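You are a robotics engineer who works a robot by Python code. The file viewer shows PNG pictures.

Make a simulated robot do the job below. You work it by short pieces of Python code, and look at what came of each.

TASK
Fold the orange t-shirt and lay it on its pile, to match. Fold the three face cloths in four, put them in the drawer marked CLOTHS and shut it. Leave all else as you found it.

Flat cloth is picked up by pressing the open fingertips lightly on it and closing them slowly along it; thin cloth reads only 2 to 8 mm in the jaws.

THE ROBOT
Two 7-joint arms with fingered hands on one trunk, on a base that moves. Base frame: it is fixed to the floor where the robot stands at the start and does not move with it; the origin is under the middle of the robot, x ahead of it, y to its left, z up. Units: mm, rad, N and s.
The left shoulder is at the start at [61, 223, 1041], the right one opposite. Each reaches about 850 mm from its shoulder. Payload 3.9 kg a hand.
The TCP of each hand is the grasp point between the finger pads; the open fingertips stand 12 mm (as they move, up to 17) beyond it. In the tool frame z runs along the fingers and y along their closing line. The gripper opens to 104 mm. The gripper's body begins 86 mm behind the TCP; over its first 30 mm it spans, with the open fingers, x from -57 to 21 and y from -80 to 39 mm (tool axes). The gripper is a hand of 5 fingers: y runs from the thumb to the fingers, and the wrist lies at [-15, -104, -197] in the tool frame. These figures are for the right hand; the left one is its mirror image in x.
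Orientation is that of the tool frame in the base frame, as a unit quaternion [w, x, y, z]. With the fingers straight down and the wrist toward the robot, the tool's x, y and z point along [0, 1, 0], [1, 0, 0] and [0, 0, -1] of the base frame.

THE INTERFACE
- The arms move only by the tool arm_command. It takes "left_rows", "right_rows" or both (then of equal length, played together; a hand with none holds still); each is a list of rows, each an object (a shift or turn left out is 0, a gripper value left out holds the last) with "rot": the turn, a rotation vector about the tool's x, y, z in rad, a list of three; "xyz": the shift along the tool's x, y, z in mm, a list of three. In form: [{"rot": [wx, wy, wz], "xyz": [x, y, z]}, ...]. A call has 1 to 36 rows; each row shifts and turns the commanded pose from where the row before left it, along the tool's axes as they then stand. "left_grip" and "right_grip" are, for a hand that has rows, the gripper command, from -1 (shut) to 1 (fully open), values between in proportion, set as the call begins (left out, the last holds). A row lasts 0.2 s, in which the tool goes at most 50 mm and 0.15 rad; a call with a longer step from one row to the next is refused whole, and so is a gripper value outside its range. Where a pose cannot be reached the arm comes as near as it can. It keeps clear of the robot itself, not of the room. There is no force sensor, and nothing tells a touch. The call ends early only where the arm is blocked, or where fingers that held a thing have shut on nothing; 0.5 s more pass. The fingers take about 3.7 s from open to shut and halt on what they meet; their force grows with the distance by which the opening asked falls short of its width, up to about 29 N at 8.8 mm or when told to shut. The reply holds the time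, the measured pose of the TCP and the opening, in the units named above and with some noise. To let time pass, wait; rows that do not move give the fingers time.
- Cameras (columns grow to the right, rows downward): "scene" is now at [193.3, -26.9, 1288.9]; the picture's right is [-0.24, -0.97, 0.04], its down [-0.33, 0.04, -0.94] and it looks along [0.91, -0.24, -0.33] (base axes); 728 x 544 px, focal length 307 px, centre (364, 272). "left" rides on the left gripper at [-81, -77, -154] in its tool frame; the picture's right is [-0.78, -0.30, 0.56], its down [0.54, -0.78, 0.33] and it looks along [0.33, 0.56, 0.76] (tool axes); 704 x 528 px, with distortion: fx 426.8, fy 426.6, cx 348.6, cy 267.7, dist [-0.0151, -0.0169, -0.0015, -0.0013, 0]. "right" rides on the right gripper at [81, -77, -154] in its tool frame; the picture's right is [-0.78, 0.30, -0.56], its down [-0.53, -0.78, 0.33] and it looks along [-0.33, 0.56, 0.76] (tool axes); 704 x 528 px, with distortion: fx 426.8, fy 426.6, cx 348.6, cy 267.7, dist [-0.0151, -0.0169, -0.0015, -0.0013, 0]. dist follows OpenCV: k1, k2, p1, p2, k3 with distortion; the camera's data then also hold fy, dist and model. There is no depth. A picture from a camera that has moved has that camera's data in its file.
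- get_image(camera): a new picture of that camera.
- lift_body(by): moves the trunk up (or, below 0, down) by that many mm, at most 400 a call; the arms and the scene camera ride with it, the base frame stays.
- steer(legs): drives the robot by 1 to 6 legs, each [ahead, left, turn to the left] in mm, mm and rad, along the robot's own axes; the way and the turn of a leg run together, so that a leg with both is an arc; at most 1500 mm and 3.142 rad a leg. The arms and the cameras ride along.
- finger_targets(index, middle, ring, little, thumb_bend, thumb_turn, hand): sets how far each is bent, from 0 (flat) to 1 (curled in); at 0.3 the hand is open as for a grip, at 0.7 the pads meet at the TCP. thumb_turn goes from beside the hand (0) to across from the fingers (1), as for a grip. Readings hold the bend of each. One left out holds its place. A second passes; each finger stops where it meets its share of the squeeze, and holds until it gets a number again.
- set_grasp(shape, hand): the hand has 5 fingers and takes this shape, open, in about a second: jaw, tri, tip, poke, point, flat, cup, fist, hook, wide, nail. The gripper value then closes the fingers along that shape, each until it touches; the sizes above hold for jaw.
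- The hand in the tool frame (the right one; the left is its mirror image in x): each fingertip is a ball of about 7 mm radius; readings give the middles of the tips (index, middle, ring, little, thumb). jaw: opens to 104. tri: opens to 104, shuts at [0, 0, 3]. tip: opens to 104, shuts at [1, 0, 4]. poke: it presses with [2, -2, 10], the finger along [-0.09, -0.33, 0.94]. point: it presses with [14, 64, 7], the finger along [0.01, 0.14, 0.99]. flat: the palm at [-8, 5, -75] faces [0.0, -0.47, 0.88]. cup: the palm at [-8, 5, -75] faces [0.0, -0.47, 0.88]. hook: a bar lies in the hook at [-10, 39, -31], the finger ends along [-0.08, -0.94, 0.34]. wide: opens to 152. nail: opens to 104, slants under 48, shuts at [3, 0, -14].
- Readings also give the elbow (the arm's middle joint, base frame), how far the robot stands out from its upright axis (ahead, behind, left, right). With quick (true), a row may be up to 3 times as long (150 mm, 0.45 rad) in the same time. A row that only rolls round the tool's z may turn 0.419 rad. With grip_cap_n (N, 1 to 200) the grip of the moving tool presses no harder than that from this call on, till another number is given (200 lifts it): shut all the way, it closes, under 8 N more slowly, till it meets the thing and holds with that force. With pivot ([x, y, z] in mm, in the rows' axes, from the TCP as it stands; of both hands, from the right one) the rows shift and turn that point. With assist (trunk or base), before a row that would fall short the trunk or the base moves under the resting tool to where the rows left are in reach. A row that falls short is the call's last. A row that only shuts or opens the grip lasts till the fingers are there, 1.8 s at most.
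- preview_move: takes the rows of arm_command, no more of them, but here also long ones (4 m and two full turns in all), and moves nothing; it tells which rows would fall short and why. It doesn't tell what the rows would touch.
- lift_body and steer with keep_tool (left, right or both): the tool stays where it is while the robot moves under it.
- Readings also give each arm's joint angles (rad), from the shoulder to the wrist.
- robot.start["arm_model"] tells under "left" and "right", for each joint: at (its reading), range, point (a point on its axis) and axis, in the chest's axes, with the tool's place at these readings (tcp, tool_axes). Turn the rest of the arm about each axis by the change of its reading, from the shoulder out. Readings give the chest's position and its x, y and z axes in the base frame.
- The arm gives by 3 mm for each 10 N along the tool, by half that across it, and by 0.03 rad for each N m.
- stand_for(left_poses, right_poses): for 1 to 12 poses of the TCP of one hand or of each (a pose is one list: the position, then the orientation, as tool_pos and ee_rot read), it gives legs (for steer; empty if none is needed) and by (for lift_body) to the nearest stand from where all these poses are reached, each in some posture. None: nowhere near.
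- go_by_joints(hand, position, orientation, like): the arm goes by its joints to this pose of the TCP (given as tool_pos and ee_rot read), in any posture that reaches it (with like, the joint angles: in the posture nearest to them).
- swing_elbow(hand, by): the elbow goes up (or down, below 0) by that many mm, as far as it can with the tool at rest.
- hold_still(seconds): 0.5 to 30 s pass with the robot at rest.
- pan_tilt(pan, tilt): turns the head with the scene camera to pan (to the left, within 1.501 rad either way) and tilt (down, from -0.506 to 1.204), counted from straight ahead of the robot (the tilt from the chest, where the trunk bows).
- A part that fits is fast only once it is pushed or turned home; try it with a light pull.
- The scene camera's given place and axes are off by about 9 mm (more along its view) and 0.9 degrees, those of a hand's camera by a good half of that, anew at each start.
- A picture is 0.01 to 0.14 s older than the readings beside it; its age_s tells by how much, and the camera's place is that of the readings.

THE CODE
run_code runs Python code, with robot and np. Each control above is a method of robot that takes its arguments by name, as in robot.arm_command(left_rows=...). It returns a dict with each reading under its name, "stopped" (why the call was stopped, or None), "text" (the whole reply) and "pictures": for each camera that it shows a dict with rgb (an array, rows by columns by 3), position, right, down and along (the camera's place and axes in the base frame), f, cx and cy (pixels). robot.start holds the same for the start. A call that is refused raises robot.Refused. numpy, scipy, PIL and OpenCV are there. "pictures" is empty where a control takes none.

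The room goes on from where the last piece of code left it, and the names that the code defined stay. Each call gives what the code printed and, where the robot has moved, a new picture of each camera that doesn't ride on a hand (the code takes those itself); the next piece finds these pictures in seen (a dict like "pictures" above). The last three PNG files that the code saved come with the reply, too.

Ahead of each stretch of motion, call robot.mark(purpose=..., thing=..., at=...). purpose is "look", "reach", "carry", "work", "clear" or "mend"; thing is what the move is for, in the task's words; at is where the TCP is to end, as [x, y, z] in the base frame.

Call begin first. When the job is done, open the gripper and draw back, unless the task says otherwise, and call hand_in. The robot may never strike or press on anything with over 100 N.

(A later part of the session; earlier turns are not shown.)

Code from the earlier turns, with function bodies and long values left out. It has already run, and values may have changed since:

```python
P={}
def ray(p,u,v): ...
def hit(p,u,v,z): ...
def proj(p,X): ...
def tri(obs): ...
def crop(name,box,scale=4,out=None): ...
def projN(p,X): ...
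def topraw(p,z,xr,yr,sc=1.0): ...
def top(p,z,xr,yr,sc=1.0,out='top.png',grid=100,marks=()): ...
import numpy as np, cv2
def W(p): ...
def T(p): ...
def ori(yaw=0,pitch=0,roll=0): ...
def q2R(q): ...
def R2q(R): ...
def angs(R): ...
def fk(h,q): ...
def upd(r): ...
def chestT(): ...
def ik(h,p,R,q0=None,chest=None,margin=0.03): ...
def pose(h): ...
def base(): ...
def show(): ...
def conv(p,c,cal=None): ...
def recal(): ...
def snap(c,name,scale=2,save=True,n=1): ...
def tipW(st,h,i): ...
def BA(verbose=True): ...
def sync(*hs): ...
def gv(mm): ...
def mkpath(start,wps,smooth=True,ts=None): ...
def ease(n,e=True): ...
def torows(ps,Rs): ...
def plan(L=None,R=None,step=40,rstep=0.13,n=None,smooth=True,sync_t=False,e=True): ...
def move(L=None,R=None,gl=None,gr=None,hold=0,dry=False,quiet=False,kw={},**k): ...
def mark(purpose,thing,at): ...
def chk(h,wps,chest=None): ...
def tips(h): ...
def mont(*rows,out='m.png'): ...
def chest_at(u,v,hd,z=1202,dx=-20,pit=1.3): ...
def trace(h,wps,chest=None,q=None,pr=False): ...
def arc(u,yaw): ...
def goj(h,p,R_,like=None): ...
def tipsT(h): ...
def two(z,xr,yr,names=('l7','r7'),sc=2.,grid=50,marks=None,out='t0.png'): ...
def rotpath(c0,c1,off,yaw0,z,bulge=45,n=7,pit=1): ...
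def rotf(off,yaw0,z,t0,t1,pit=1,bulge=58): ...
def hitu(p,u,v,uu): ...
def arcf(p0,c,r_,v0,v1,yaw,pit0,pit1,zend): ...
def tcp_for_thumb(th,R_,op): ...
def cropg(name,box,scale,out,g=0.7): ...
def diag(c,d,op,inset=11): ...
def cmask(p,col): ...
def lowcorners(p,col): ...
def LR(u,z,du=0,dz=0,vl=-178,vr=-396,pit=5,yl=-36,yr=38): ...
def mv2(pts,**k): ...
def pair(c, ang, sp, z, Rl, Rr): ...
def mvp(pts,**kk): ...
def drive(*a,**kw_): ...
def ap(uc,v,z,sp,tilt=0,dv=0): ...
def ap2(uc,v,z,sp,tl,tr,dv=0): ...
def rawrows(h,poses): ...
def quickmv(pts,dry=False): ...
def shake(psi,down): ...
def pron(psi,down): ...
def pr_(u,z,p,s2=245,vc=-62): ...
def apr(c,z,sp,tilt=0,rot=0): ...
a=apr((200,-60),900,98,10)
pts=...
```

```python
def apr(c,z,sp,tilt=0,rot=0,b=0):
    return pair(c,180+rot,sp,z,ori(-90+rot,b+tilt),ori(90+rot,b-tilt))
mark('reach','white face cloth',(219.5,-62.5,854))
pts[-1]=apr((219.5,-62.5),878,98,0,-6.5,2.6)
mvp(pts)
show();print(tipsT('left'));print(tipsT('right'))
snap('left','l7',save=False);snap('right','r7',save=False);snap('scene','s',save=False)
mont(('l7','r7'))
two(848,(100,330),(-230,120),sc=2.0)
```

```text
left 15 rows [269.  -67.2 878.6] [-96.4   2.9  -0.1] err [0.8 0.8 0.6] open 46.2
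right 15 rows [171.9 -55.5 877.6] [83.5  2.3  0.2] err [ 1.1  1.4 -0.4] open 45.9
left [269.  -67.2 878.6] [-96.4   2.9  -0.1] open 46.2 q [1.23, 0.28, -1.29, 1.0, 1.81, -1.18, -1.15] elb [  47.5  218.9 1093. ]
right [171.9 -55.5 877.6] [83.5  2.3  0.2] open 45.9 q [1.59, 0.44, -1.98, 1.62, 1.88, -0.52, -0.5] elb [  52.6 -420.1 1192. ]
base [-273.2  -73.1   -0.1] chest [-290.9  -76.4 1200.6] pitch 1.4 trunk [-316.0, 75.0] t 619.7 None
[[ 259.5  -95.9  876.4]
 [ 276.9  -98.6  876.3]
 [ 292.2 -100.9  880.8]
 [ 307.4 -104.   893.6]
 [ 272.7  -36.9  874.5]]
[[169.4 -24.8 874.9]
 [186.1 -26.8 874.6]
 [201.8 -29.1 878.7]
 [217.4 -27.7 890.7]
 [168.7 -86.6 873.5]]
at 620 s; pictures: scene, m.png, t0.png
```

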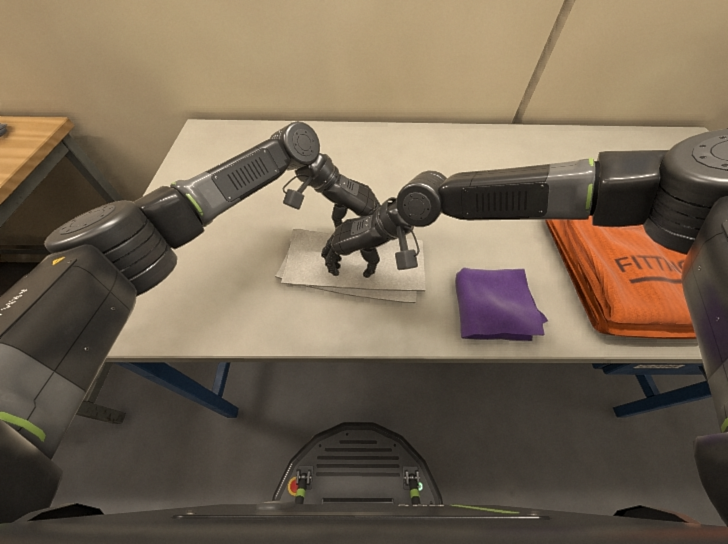

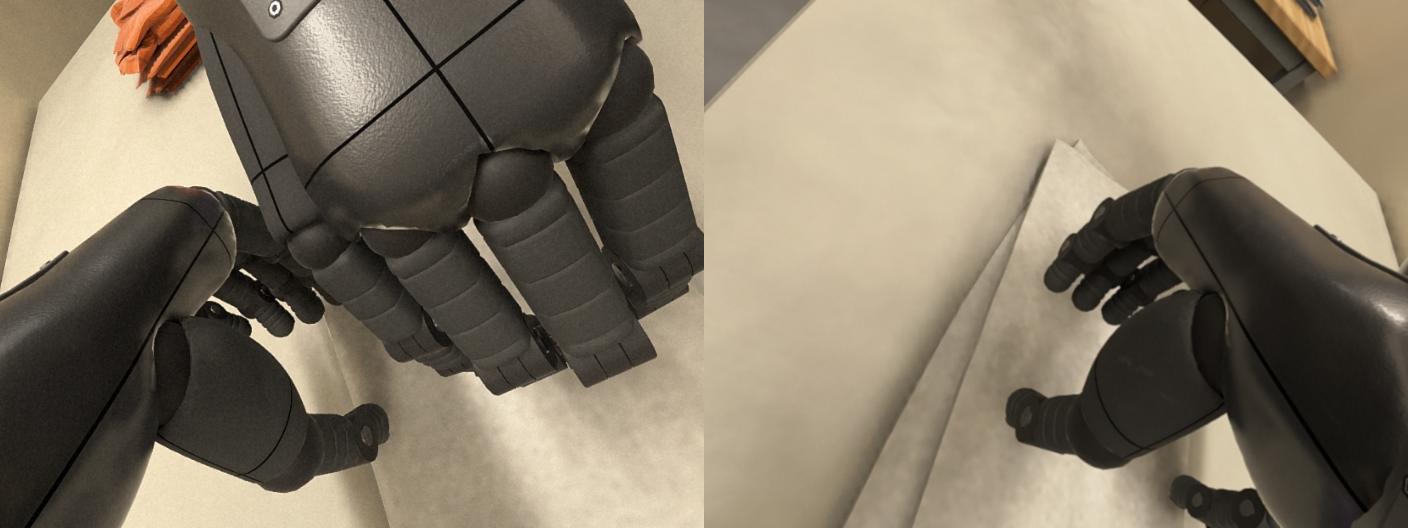

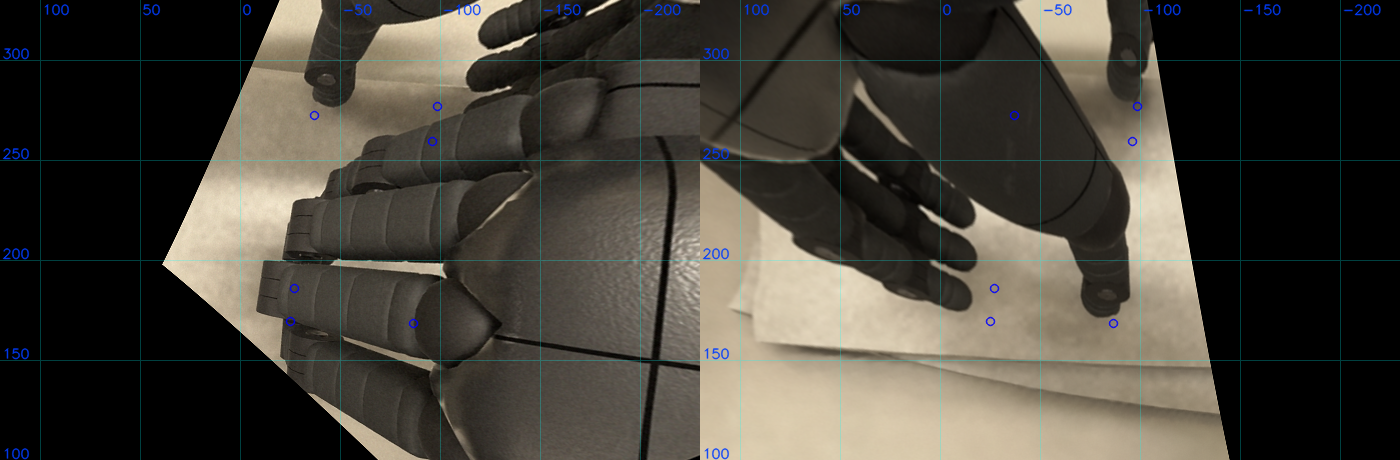

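```python
c2=(218.5,-63)
mvp([apr(c2,853.6,97,0,-6.5,2.6)])
mvp([apr(c2,853.6,97,0,-6.5,2.6)],gl=0,gr=0,n=8,e=False,hold=3)
show();print(tipsT('left'));print(tipsT('right'))
snap('left','l7',save=False);snap('right','r7',save=False);snap('scene','s',save=False,n=3)
mont(('l7','r7'))
top(P['s'],847,(80,330),(-260,150),sc=3.0,out='after.png',grid=50)
```

```text
left 1 rows [267.4 -67.7 857.8] [-96.4   2.8   0.1] err [0.7 0.8 4.2] open 46.4
right 1 rows [171.2 -55.1 857.4] [83.4  2.3  0. ] err [0.8 2.4 3.8] open 46.4
left 11 rows [267.9 -68.7 858.6] [-96.4   2.9   0.1] err [ 1.2 -0.3  5. ] open 0.0
right 11 rows [172.4 -55.1 858.2] [83.5  2.7 -0.4] err [2.  2.4 4.6] open 0.0
left [267.9 -68.7 858.6] [-96.4   2.9   0.1] open 0.0 q [1.2, 0.26, -1.28, 0.96, 1.8, -1.17, -1.18] elb [  45.2  212.6 1082. ]
right [172.4 -55.1 858.2] [83.5  2.7 -0.4] open 0.0 q [1.54, 0.43, -1.98, 1.59, 1.86, -0.5, -0.52] elb [  52.3 -417.1 1177. ]
base [-273.2  -73.1   -0.1] chest [-292.8  -76.7 1200.7] pitch 1.3 trunk [-316.0, 75.0] t 624.9 None
[[260.2 -72.6 853.5]
 [274.6 -72.2 854.8]
 [294.9 -71.1 858.7]
 [309.3 -74.2 870.8]
 [267.2 -55.4 855.3]]
[[166.6 -52.3 854.1]
 [183.1 -53.2 852.4]
 [200.1 -57.  857.9]
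 [215.4 -57.9 870.4]
 [171.7 -70.2 854.3]]
at 625 s; pictures: scene, m.png, after.png
```

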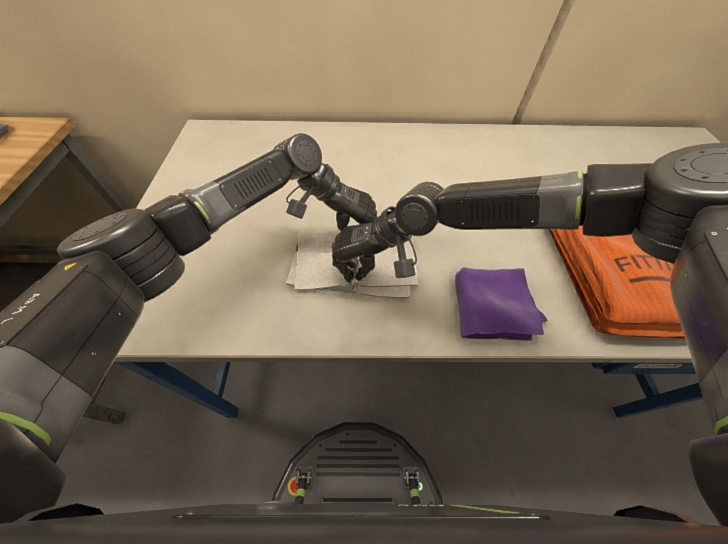

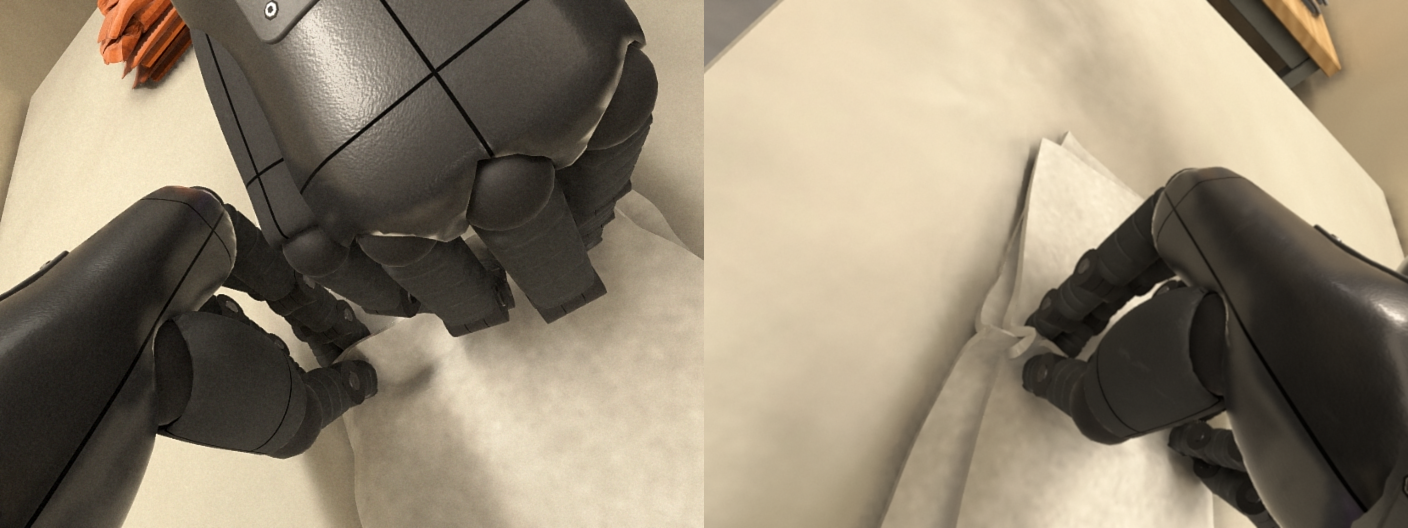

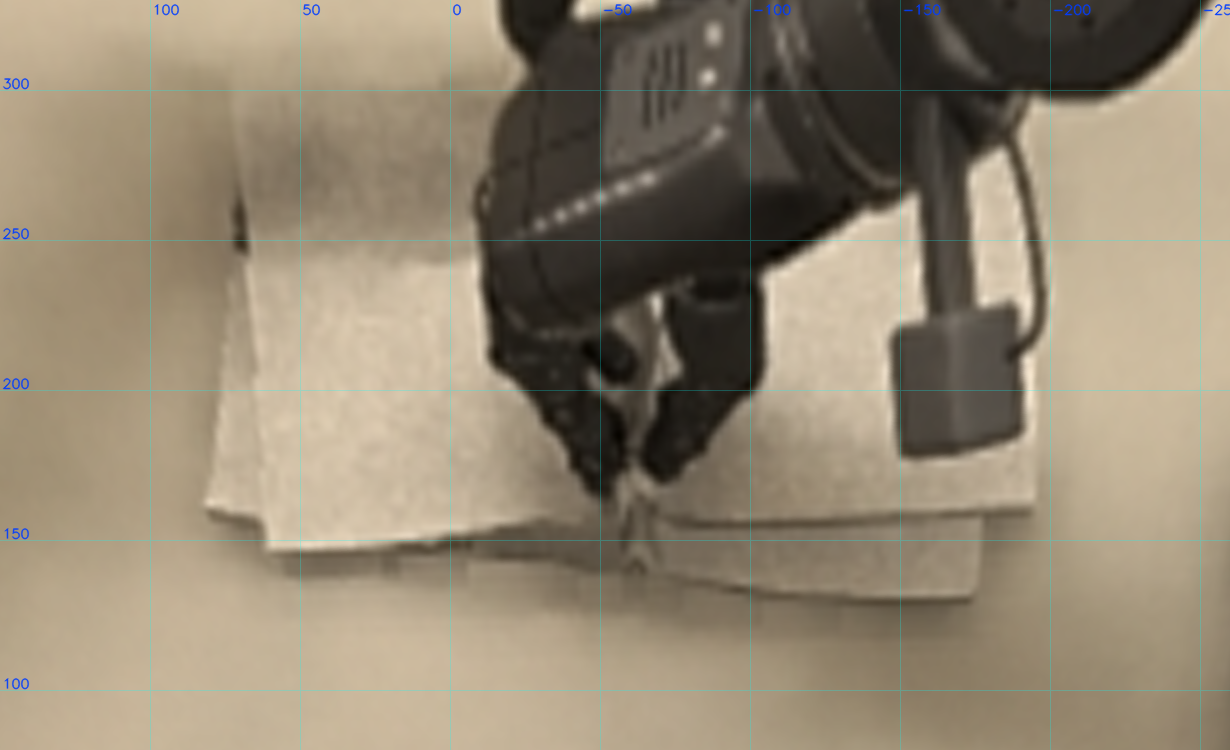

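```python
mark('work','white face cloth',(200,-150,1012))
mvp([apr((218,-64),885,99,0,-6,2),apr((214,-75),945,101,0,-3,1),apr((208,-110),1000,102,5,0),apr((200,-150),1016,102,12,0)],step=20)
show()
snap('left','l7',save=False);snap('right','r7',save=False);snap('scene','s',n=3)
mont(('l7','r7'))
```

```text
left 13 rows [ 251.3 -150.2 1017.5] [-90.1  11.9   0.2] err [ 0.3 -0.2  1.5] open 0.0
right 13 rows [ 150.3 -149.1 1016.5] [ 90.2 -11.8  -0.1] err [1.3 0.9 0.5] open 0.0
left [ 251.3 -150.2 1017.5] [-90.1  11.9   0.2] open 0.0 q [1.36, 0.25, -1.19, 1.22, 1.8, -1.12, -0.76] elb [  60.5  211.5 1134. ]
right [ 150.3 -149.1 1016.5] [ 90.2 -11.8  -0.1] open 0.0 q [1.92, 0.61, -1.9, 1.79, 2.03, -0.99, -0.55] elb [  14.4 -470.1 1285. ]
base [-273.2  -73.1   -0.1] chest [-291.2  -77.1 1202.3] pitch 1.4 trunk [-316.0, 75.0] t 628.0 None
at 629 s; pictures: scene, s.png, m.png
```

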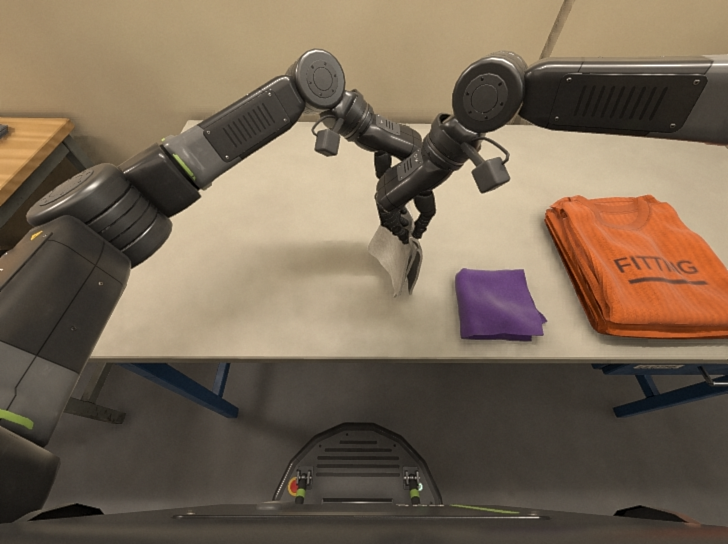

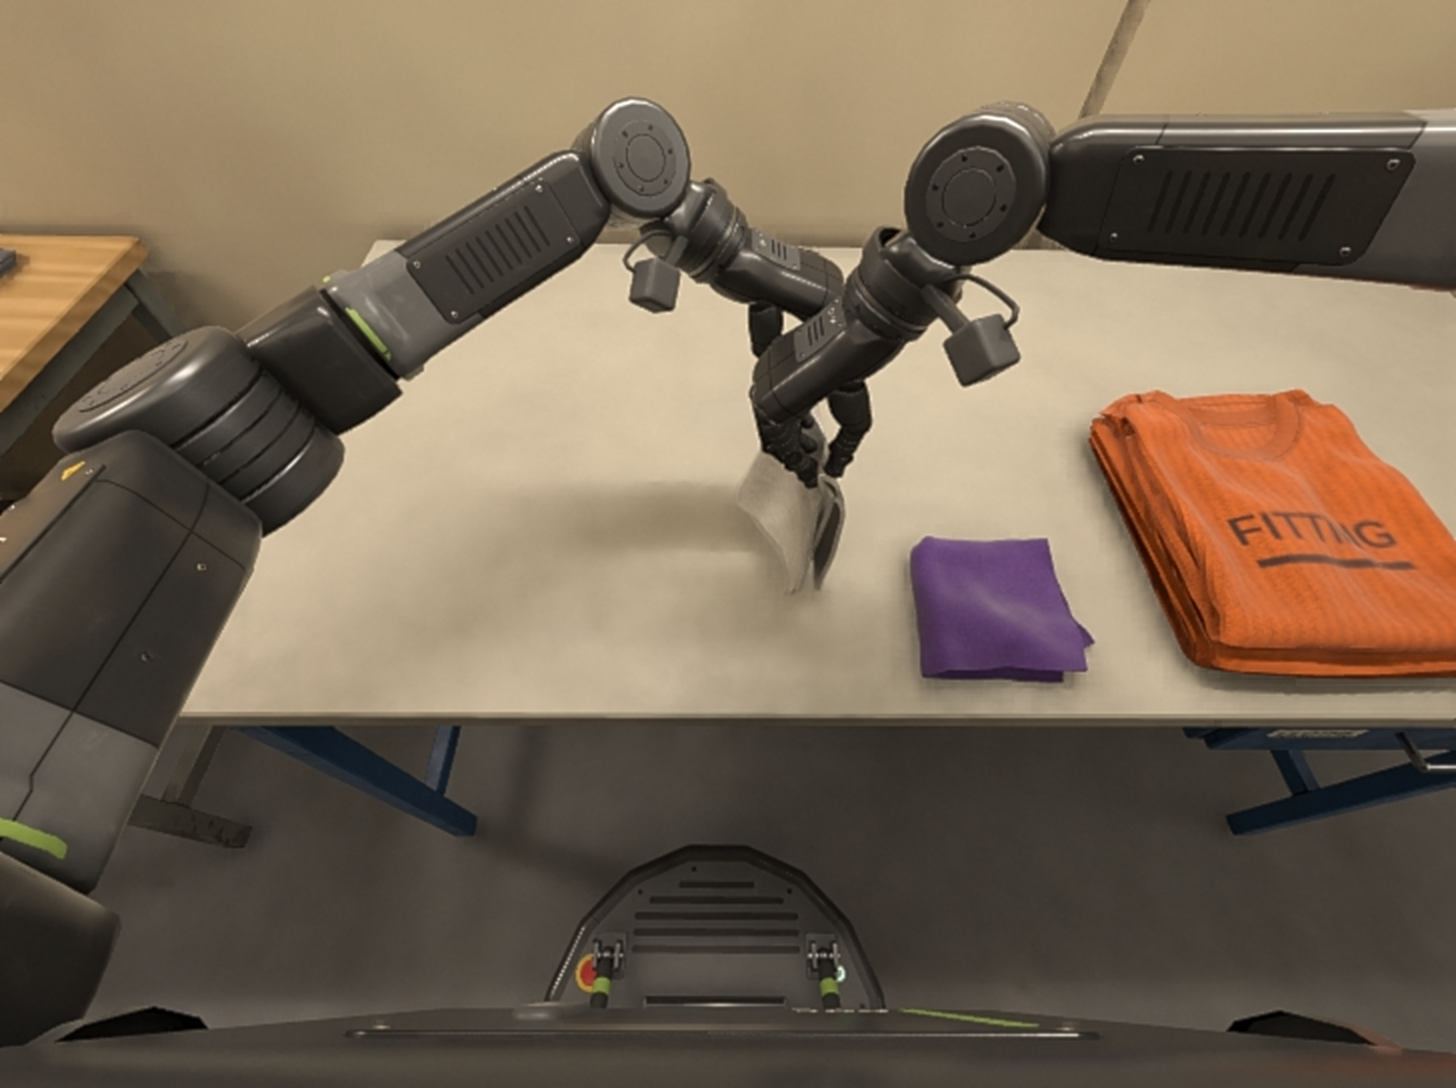

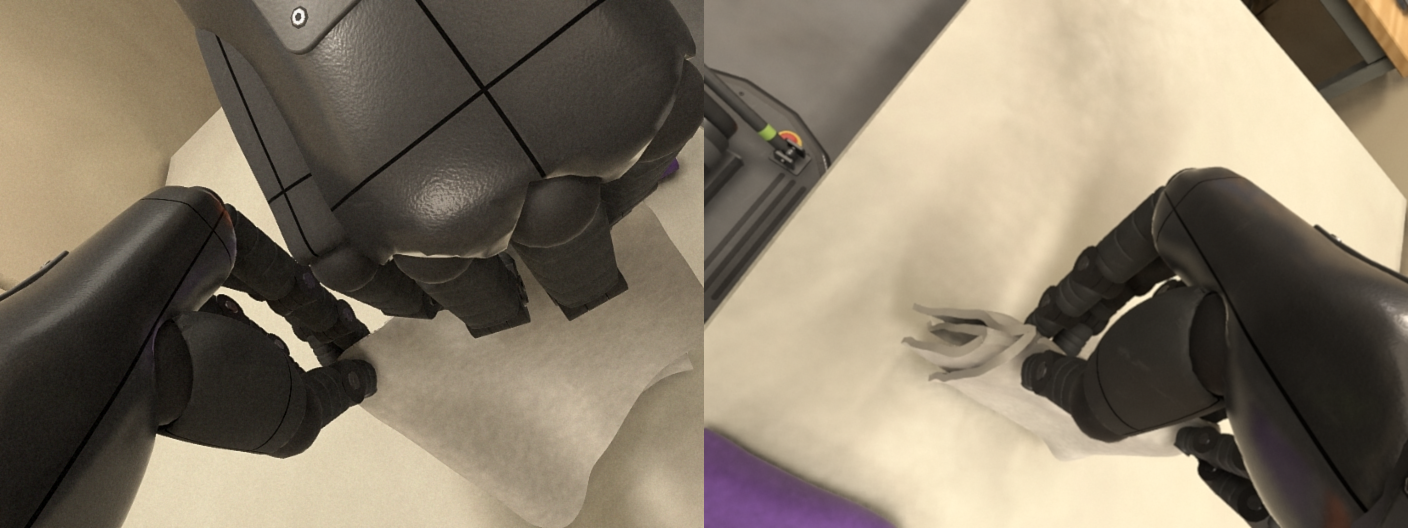

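```python
crop('s',(350,200,450,310),9,'c.png')
v0=-165
A0=apr((200,v0),1006,102,48); A1=apr((200,v0+76),960,102,42); A2=apr((200,v0+112),926,102,36); A3=apr((200,v0+158),873,102,25)
r=mvp([A0,A1,A2,A3],dry=True)
print(chk('left',[a[0] for a in (A0,A1,A2,A3)]))
print(chk('right',[a[1] for a in (A0,A1,A2,A3)]))
```

```text
16 rows; every row is in reach
left fingertips at the last pose, as now bent (base frame): [[995.0, -133.0, 871.0], [1009.0, -134.0, 872.0], [1029.0, -132.0, 874.0], [1044.0, -130.0, 886.0], [1002.0, -118.0, 866.0]]
right fingertips at the last pose, as now bent (base frame): [[895.0, -113.0, 868.0], [911.0, -116.0, 866.0], [929.0, -117.0, 871.0], [945.0, -113.0, 883.0], [900.0, -129.0, 877.0]]
left [ 251. -165. 1006.] [-90.  48.  -0.] e 0.0 0.000 [0.94, 0.23, -0.81, 1.17, 2.1, -1.0, -1.29]
left [251. -89. 960.] [-90.  42.   0.] e 0.0 0.000 [0.9, 0.37, -0.8, 1.18, 2.1, -1.11, -1.34]
left [251. -53. 926.] [-90.  36.  -0.] e 0.0 0.000 [0.9, 0.43, -0.83, 1.16, 2.06, -1.15, -1.36]
left [251.  -7. 873.] [-90.  25.  -0.] e 0.0 0.000 [0.92, 0.48, -0.91, 1.12, 1.96, -1.18, -1.37]
None
right [ 149. -165. 1006.] [ 90. -48.  -0.] e 0.0 0.000 [2.02, 0.19, -2.09, 1.6, 1.94, -1.35, -0.34]
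right [149. -89. 960.] [ 90. -42.   0.] e 0.0 0.000 [1.9, 0.05, -2.06, 1.47, 1.93, -1.24, -0.29]
right [149. -53. 926.] [ 90. -36.  -0.] e 0.0 0.000 [1.82, 0.01, -2.05, 1.42, 1.9, -1.13, -0.28]
right [149.  -7. 873.] [ 90. -25.  -0.] e 0.0 0.000 [1.68, -0.01, -2.04, 1.37, 1.84, -0.93, -0.3]
None
at 630 s; pictures: scene, c.png
```

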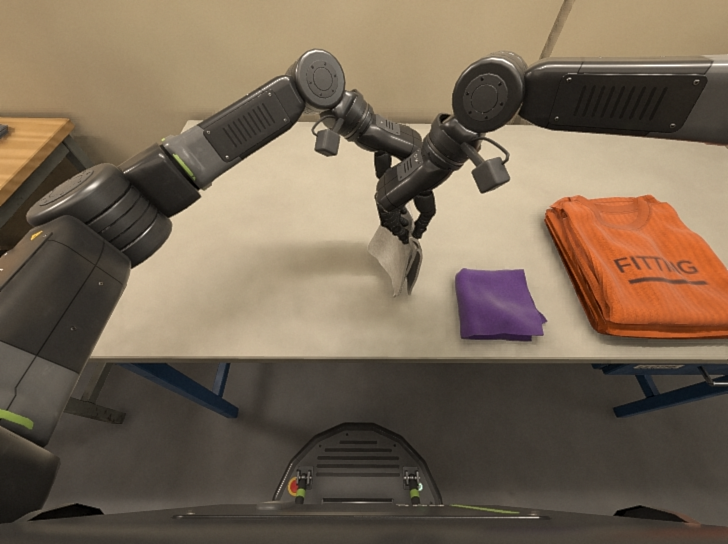

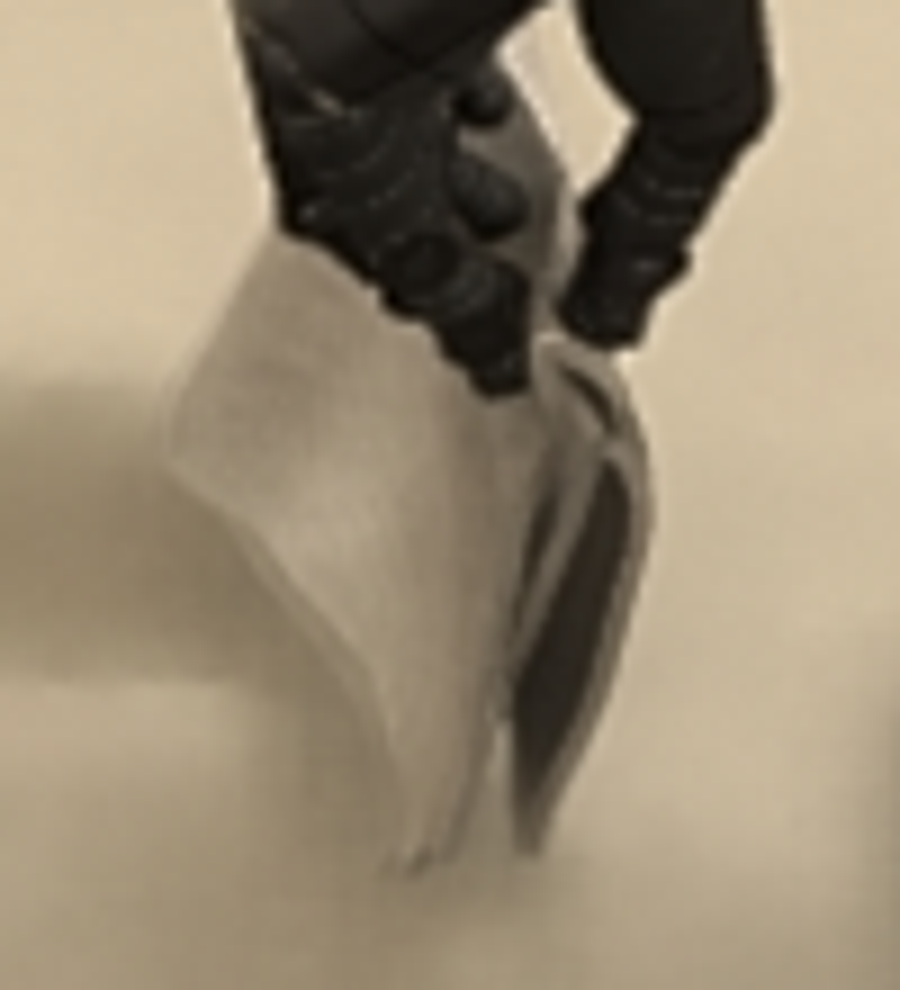

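```python
A0=apr((200,v0),1010,102,52)
mvp([A0])
show()
snap('left','l7',save=False);snap('right','r7',save=False);snap('scene','s',n=3,save=False)
mont(('l7','r7'))
crop('s',(360,200,460,310),9,'c.png')
```

```text
left 7 rows [ 251.6 -163.7 1010.2] [-89.7  52.2  -0.1] err [0.6 1.3 0.2] open 0.0
right 7 rows [ 150.2 -163.1 1010. ] [ 90.  -52.    0.2] err [1.2 1.9 0. ] open 0.0
left [ 251.6 -163.7 1010.2] [-89.7  52.2  -0.1] open 0.0 q [0.92, 0.24, -0.8, 1.18, 2.18, -0.99, -1.35] elb [   6.   211.9 1012. ]
right [ 150.2 -163.1 1010. ] [ 90.  -52.    0.2] open 0.0 q [2.0, 0.16, -2.06, 1.57, 1.92, -1.44, -0.32] elb [  50.1 -332.8 1321. ]
base [-273.2  -73.1   -0.1] chest [-291.   -76.1 1200.9] pitch 1.4 trunk [-316.0, 75.0] t 632.3 None
at 633 s; pictures: scene, m.png, c.png
```

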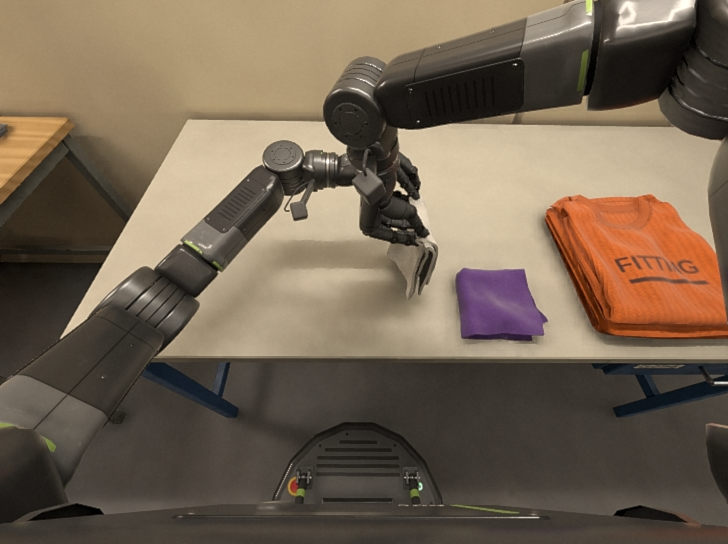

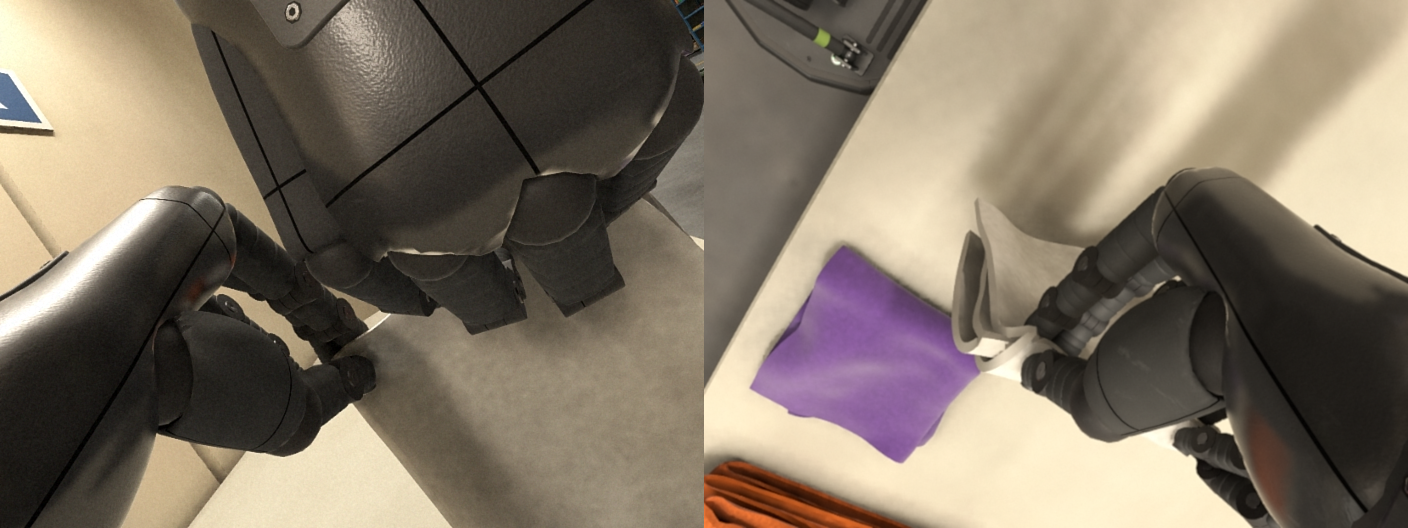

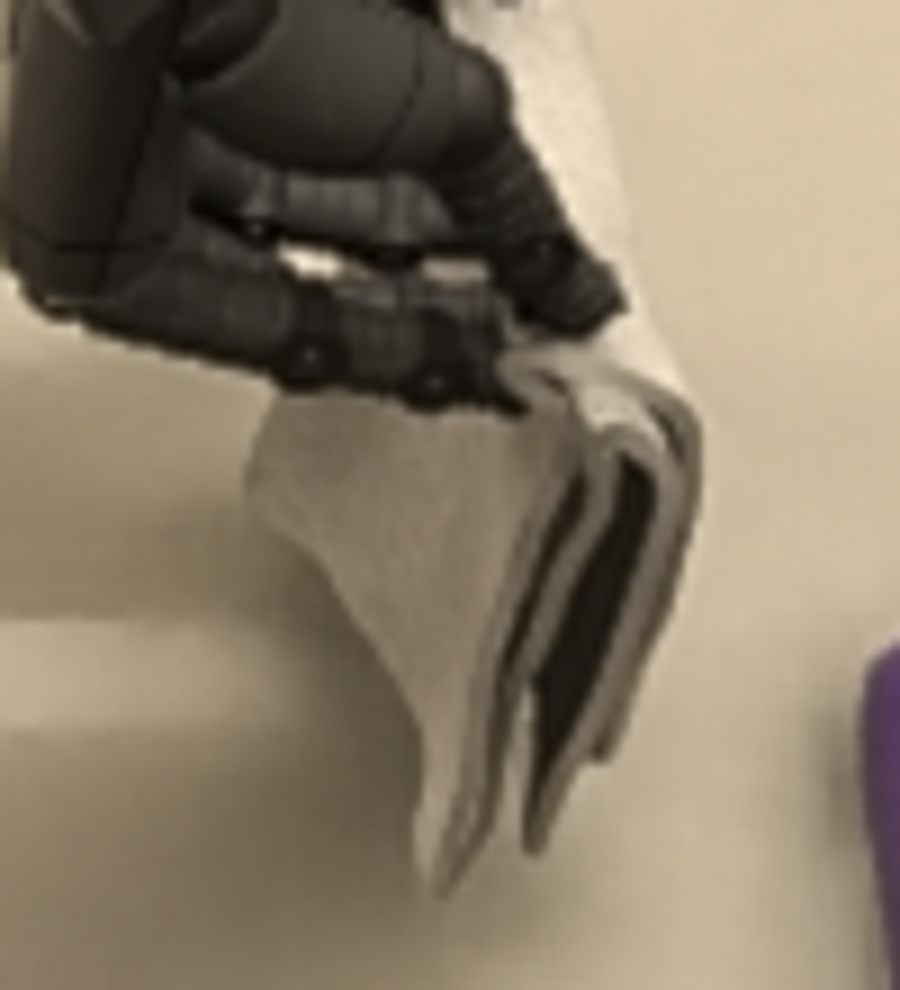

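```python
for nm,(x,y),us in [('farL',(388.5,256),(250,265,280)),('nearL',(408.7,299.5),(125,135,145)),('nearR_in',(419.5,295),(110,125,140)),('nearR_out',(427,284.5),(135,145,155))]:
    print(nm,[np.round(hitu(P['s'],x,y,u)) for u in us])
print(tri([(P['s'],408.7,299.5),(P['r7'],977-704,200)]))
print(tri([(P['s'],419.5,295),(P['r7'],971-704,232)]))
print(robot.start['arm_model']['left'])
```

```text
farL [array([ 250., -138.,  828.]), array([ 265., -141.,  808.]), array([ 280., -143.,  789.])]
nearL [array([ 125., -173.,  848.]), array([ 135., -176.,  830.]), array([ 145., -179.,  812.])]
nearR_in [array([ 110., -186.,  892.]), array([ 125., -191.,  866.]), array([ 140., -197.,  841.])]
nearR_out [array([ 135., -203.,  890.]), array([ 145., -207.,  874.]), array([ 155., -211.,  858.])]
(array([ 102.5, -164.5,  887.2]), [0.8932715361293636, 0.8932715361293349])
(array([ 112. , -185.3,  887.9]), [1.1810430829042515, 1.18104308290419])
{'at': [1.61548, 0.52342, -0.96011, 1.70938, 0.92642, -1.77325, 0.9067], 'range': [[-1.15192, 2.96706], [-0.40143, 2.56563], [-2.56563, 2.56563], [0.03491, 2.51327], [-2.86234, 2.86234], [-2.00713, 2.00713], [-3.00197, 3.00197]], 'point': [[37.8, 154.5, 0.2], [37.8, 224.0, 0.1], [122.8, 273.1, 4.1], [328.9, 373.5, 25.1], [372.2, 306.8, 83.8], [425.4, 148.2, 203.4], [465.9, 148.1, 166.2]], 'axis': [[-0.0002, -1.0, 0.0009], [-0.0468, 0.0009, 0.9989], [-0.8653, -0.4997, -0.0401], [0.3245, -0.4974, -0.8045], [-0.2589, 0.7714, -0.5813], [-0.5324, -0.6161, -0.5804], [-0.7374, 0.0009, 0.6754]], 'slides': [False, False, False, False, False, False, False], 'tcp': [564.1, 133.0, 28.5], 'tool_axes': [[0.0009, 1.0, -0.0004], [0.9832, -0.0008, 0.1825], [0.1825, -0.0006, -0.9832]]}
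at 633 s; pictures: none, as the robot has not moved
```

```python
A0=apr((205,v0),992,102,54)
A1=apr((205,v0+92),956,102,47); A2=apr((205,v0+148),922,102,38); A3=apr((205,v0+192),875,102,26)
r=mvp([A0,A1,A2,A3],dry=True)
if 'every row is in reach' in r['text']:
    mvp([A0])
    mark('work','white face cloth',(205,v0+192,875))
    quickmv([A1,A2])
    mvp([A3])
    snap('left','l7',save=False);snap('right','r7',save=False);snap('scene','s',n=3,save=False)
    mont(('l7','r7'))
    top(P['s'],850,(60,330),(-200,100),sc=3.5,out='after.png',grid=50)
```

```text
9 rows; every row is in reach
left fingertips at the last pose, as now bent (base frame): [[1004.0, -101.0, 874.0], [1017.0, -102.0, 873.0], [1038.0, -99.0, 876.0], [1053.0, -97.0, 888.0], [1010.0, -87.0, 868.0]]
right fingertips at the last pose, as now bent (base frame): [[905.0, -81.0, 870.0], [921.0, -82.0, 869.0], [939.0, -84.0, 873.0], [954.0, -80.0, 885.0], [909.0, -96.0, 879.0]]
left 1 rows [ 256.6 -163.6  992.7] [-89.6  54.   -0.3] err [0.6 1.4 0.7] open 0.0
right 1 rows [ 155.3 -162.5  992.1] [ 90.3 -53.9   0.4] err [1.3 2.5 0.1] open 0.0
left [256.7 -15.9 922.7] [-90.   38.2   0.1] open 0.0 q [0.91, 0.48, -0.84, 1.11, 2.17, -1.2, -1.45] elb [ -16.2  286.8 1024. ]
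right [155.9 -15.9 922.2] [ 89.9 -38.1  -0. ] open 0.0 q [1.59, -0.06, -1.76, 1.26, 1.62, -1.41, -0.26] elb [  72.5 -260.5 1197. ]
base [-273.1  -73.    -0.1] chest [-291.   -74.5 1201.8] pitch 1.4 trunk [-316.0, 75.0] t 634.7 None
left 2 rows [256.2  29.9 874.9] [-89.9  26.2  -0.2] err [ 0.2  2.9 -0.1] open 0.0
right 2 rows [155.  30. 875.] [ 90.4 -26.2   0.1] err [1. 3. 0.] open 0.0
at 636 s; pictures: scene, m.png, after.png
```

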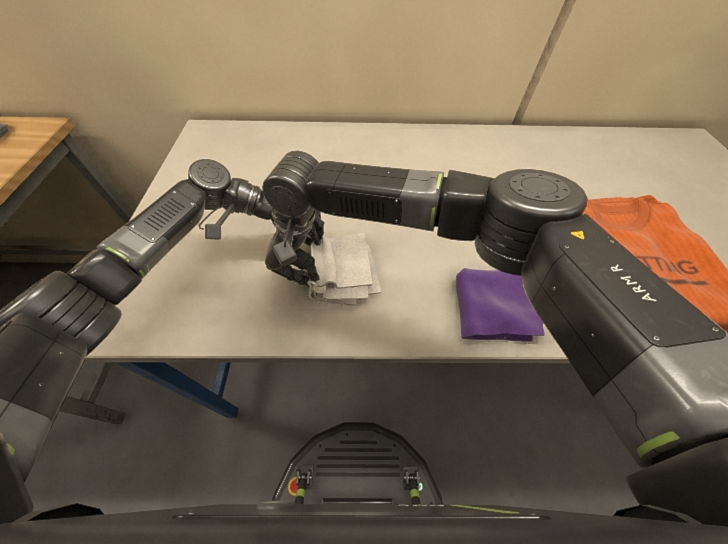

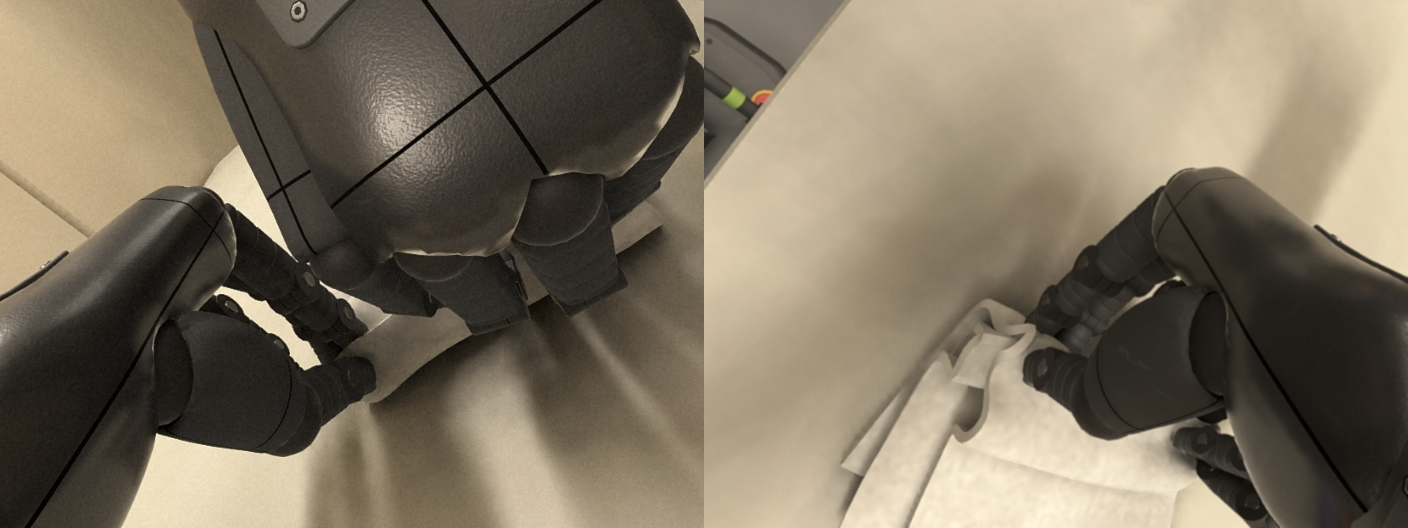

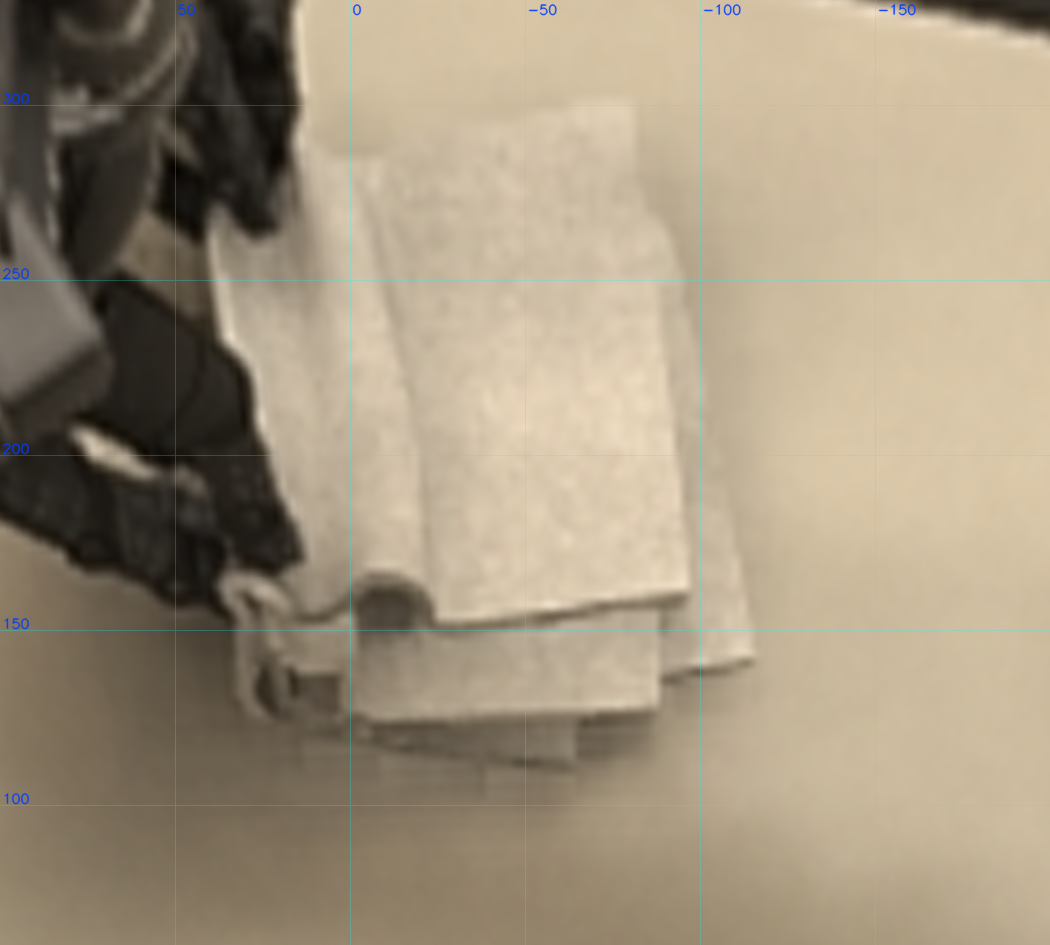

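```python
mark('mend','white face cloth',(205,-60,1010))
mvp([apr((205,0),920,102,25),apr((205,-40),980,102,22),apr((205,-60),1012,102,18)],step=25)
robot.hold_still(seconds=0.5)
snap('left','l7',save=False,n=2);snap('right','r7',save=False,n=2);snap('scene','s',n=4,save=False)
mont(('l7','r7'))
crop('s',(300,190,420,310),8,'c.png')
```

```text
left 8 rows [ 256.4  -59.4 1012.8] [-90.   18.2   0.3] err [0.4 0.6 0.8] open 0.0
right 8 rows [ 155.7  -58.2 1011.9] [ 90.1 -18.2  -0.2] err [ 1.7  1.8 -0.1] open 0.0
at 640 s; pictures: scene, m.png, c.png
```

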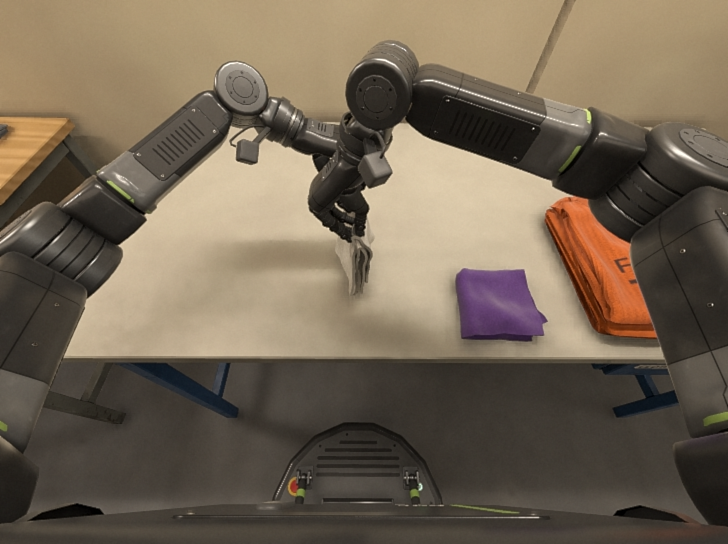

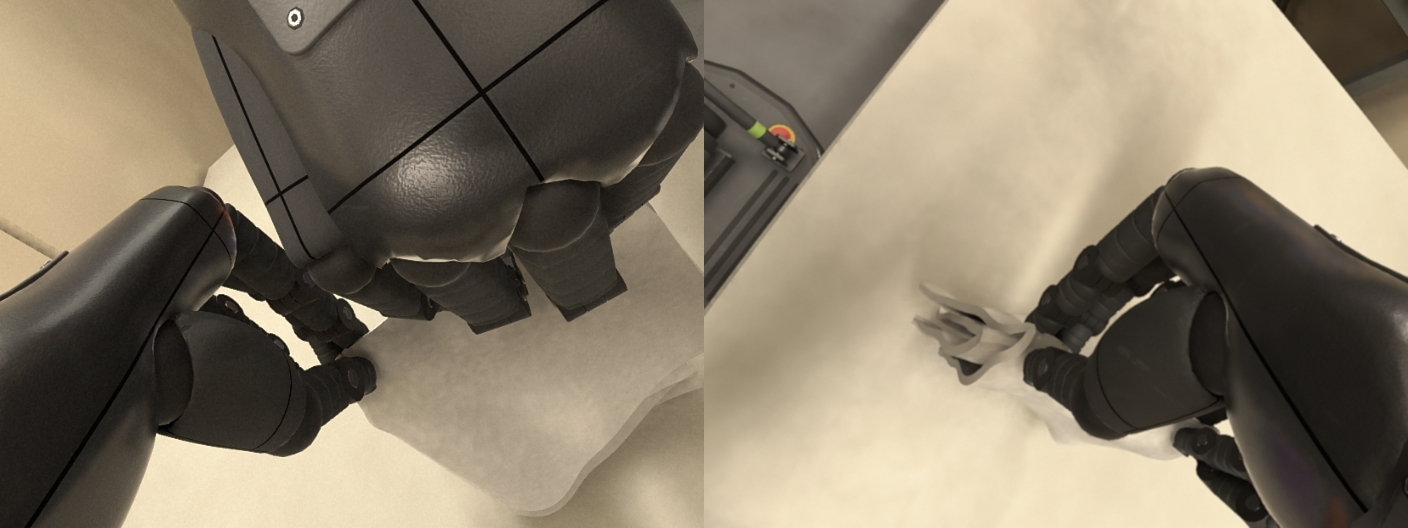

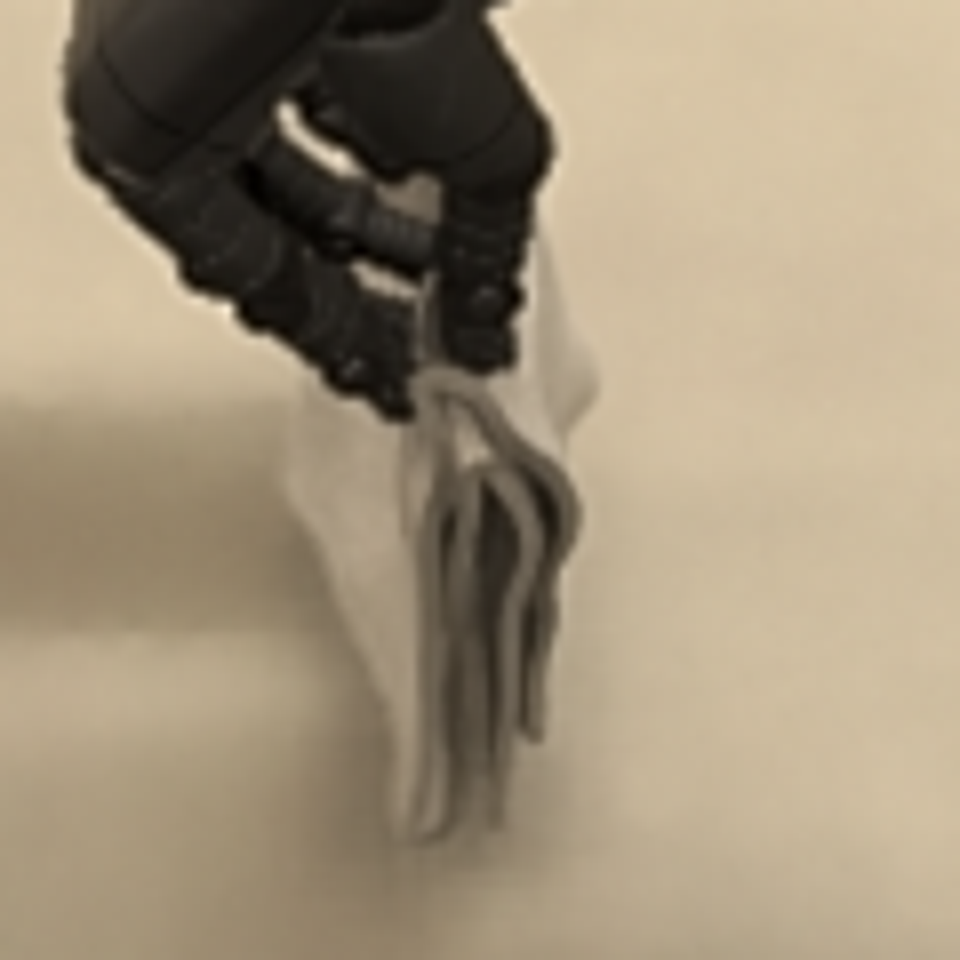

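```python
print(tri([(P['s'],335.5,250),(P['l7'],533,515)]))
print(tri([(P['s'],335.5,247),(P['l7'],510,508)]))
print(tri([(P['s'],350.5,294.5),(P['r7'],921-704,284)]))
print(tri([(P['s'],362,293.5),(P['r7'],915-704,317)]))
for u in (220,240,260): print(np.round(hitu(P['s'],375,238,u)),np.round(hitu(P['s'],335.5,250,u)))
```

```text
(array([246.5, -20.4, 856.7]), [3.320026352678465, 3.320026352678508])
(array([252.8, -22.9, 864. ]), [6.974344171250708, 6.974344171250723])
(array([108.4, -55.5, 895. ]), [0.4427056228486531, 0.4427056228486413])
(array([118., -76., 883.]), [1.4690303245279115, 1.4690303245279446])
[ 220. -102.  927.] [220. -21. 887.]
[ 240. -103.  903.] [240. -19. 861.]
[ 260. -105.  880.] [260. -16. 836.]
at 640 s; pictures: none, as the robot has not moved
```

```python
def apz(c,zl,zr,sp,tilt):
    a=apr(c,zl,sp,tilt); 
    return ((np.r_[a[0][0][:2],zl],a[0][1]),(np.r_[a[1][0][:2],zr],a[1][1]))
mvp([apz((205,-58),985,1005,100,16),apz((205,-58),950,978,98,12)],step=10)
snap('left','l7',save=False,n=2);snap('right','r7',save=False,n=2);snap('scene','s',n=4,save=False)
mont(('l7','r7'))
crop('s',(290,190,430,320),7,'c.png')
```

```text
left 8 rows [254.1 -57.2 952.1] [-90.1  12.    0. ] err [0.1 0.8 2.1] open 0.0
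right 8 rows [157.4 -55.8 977.5] [ 90.4 -12.2   0.1] err [ 1.4  2.2 -0.5] open 0.0
at 643 s; pictures: scene, m.png, c.png
```

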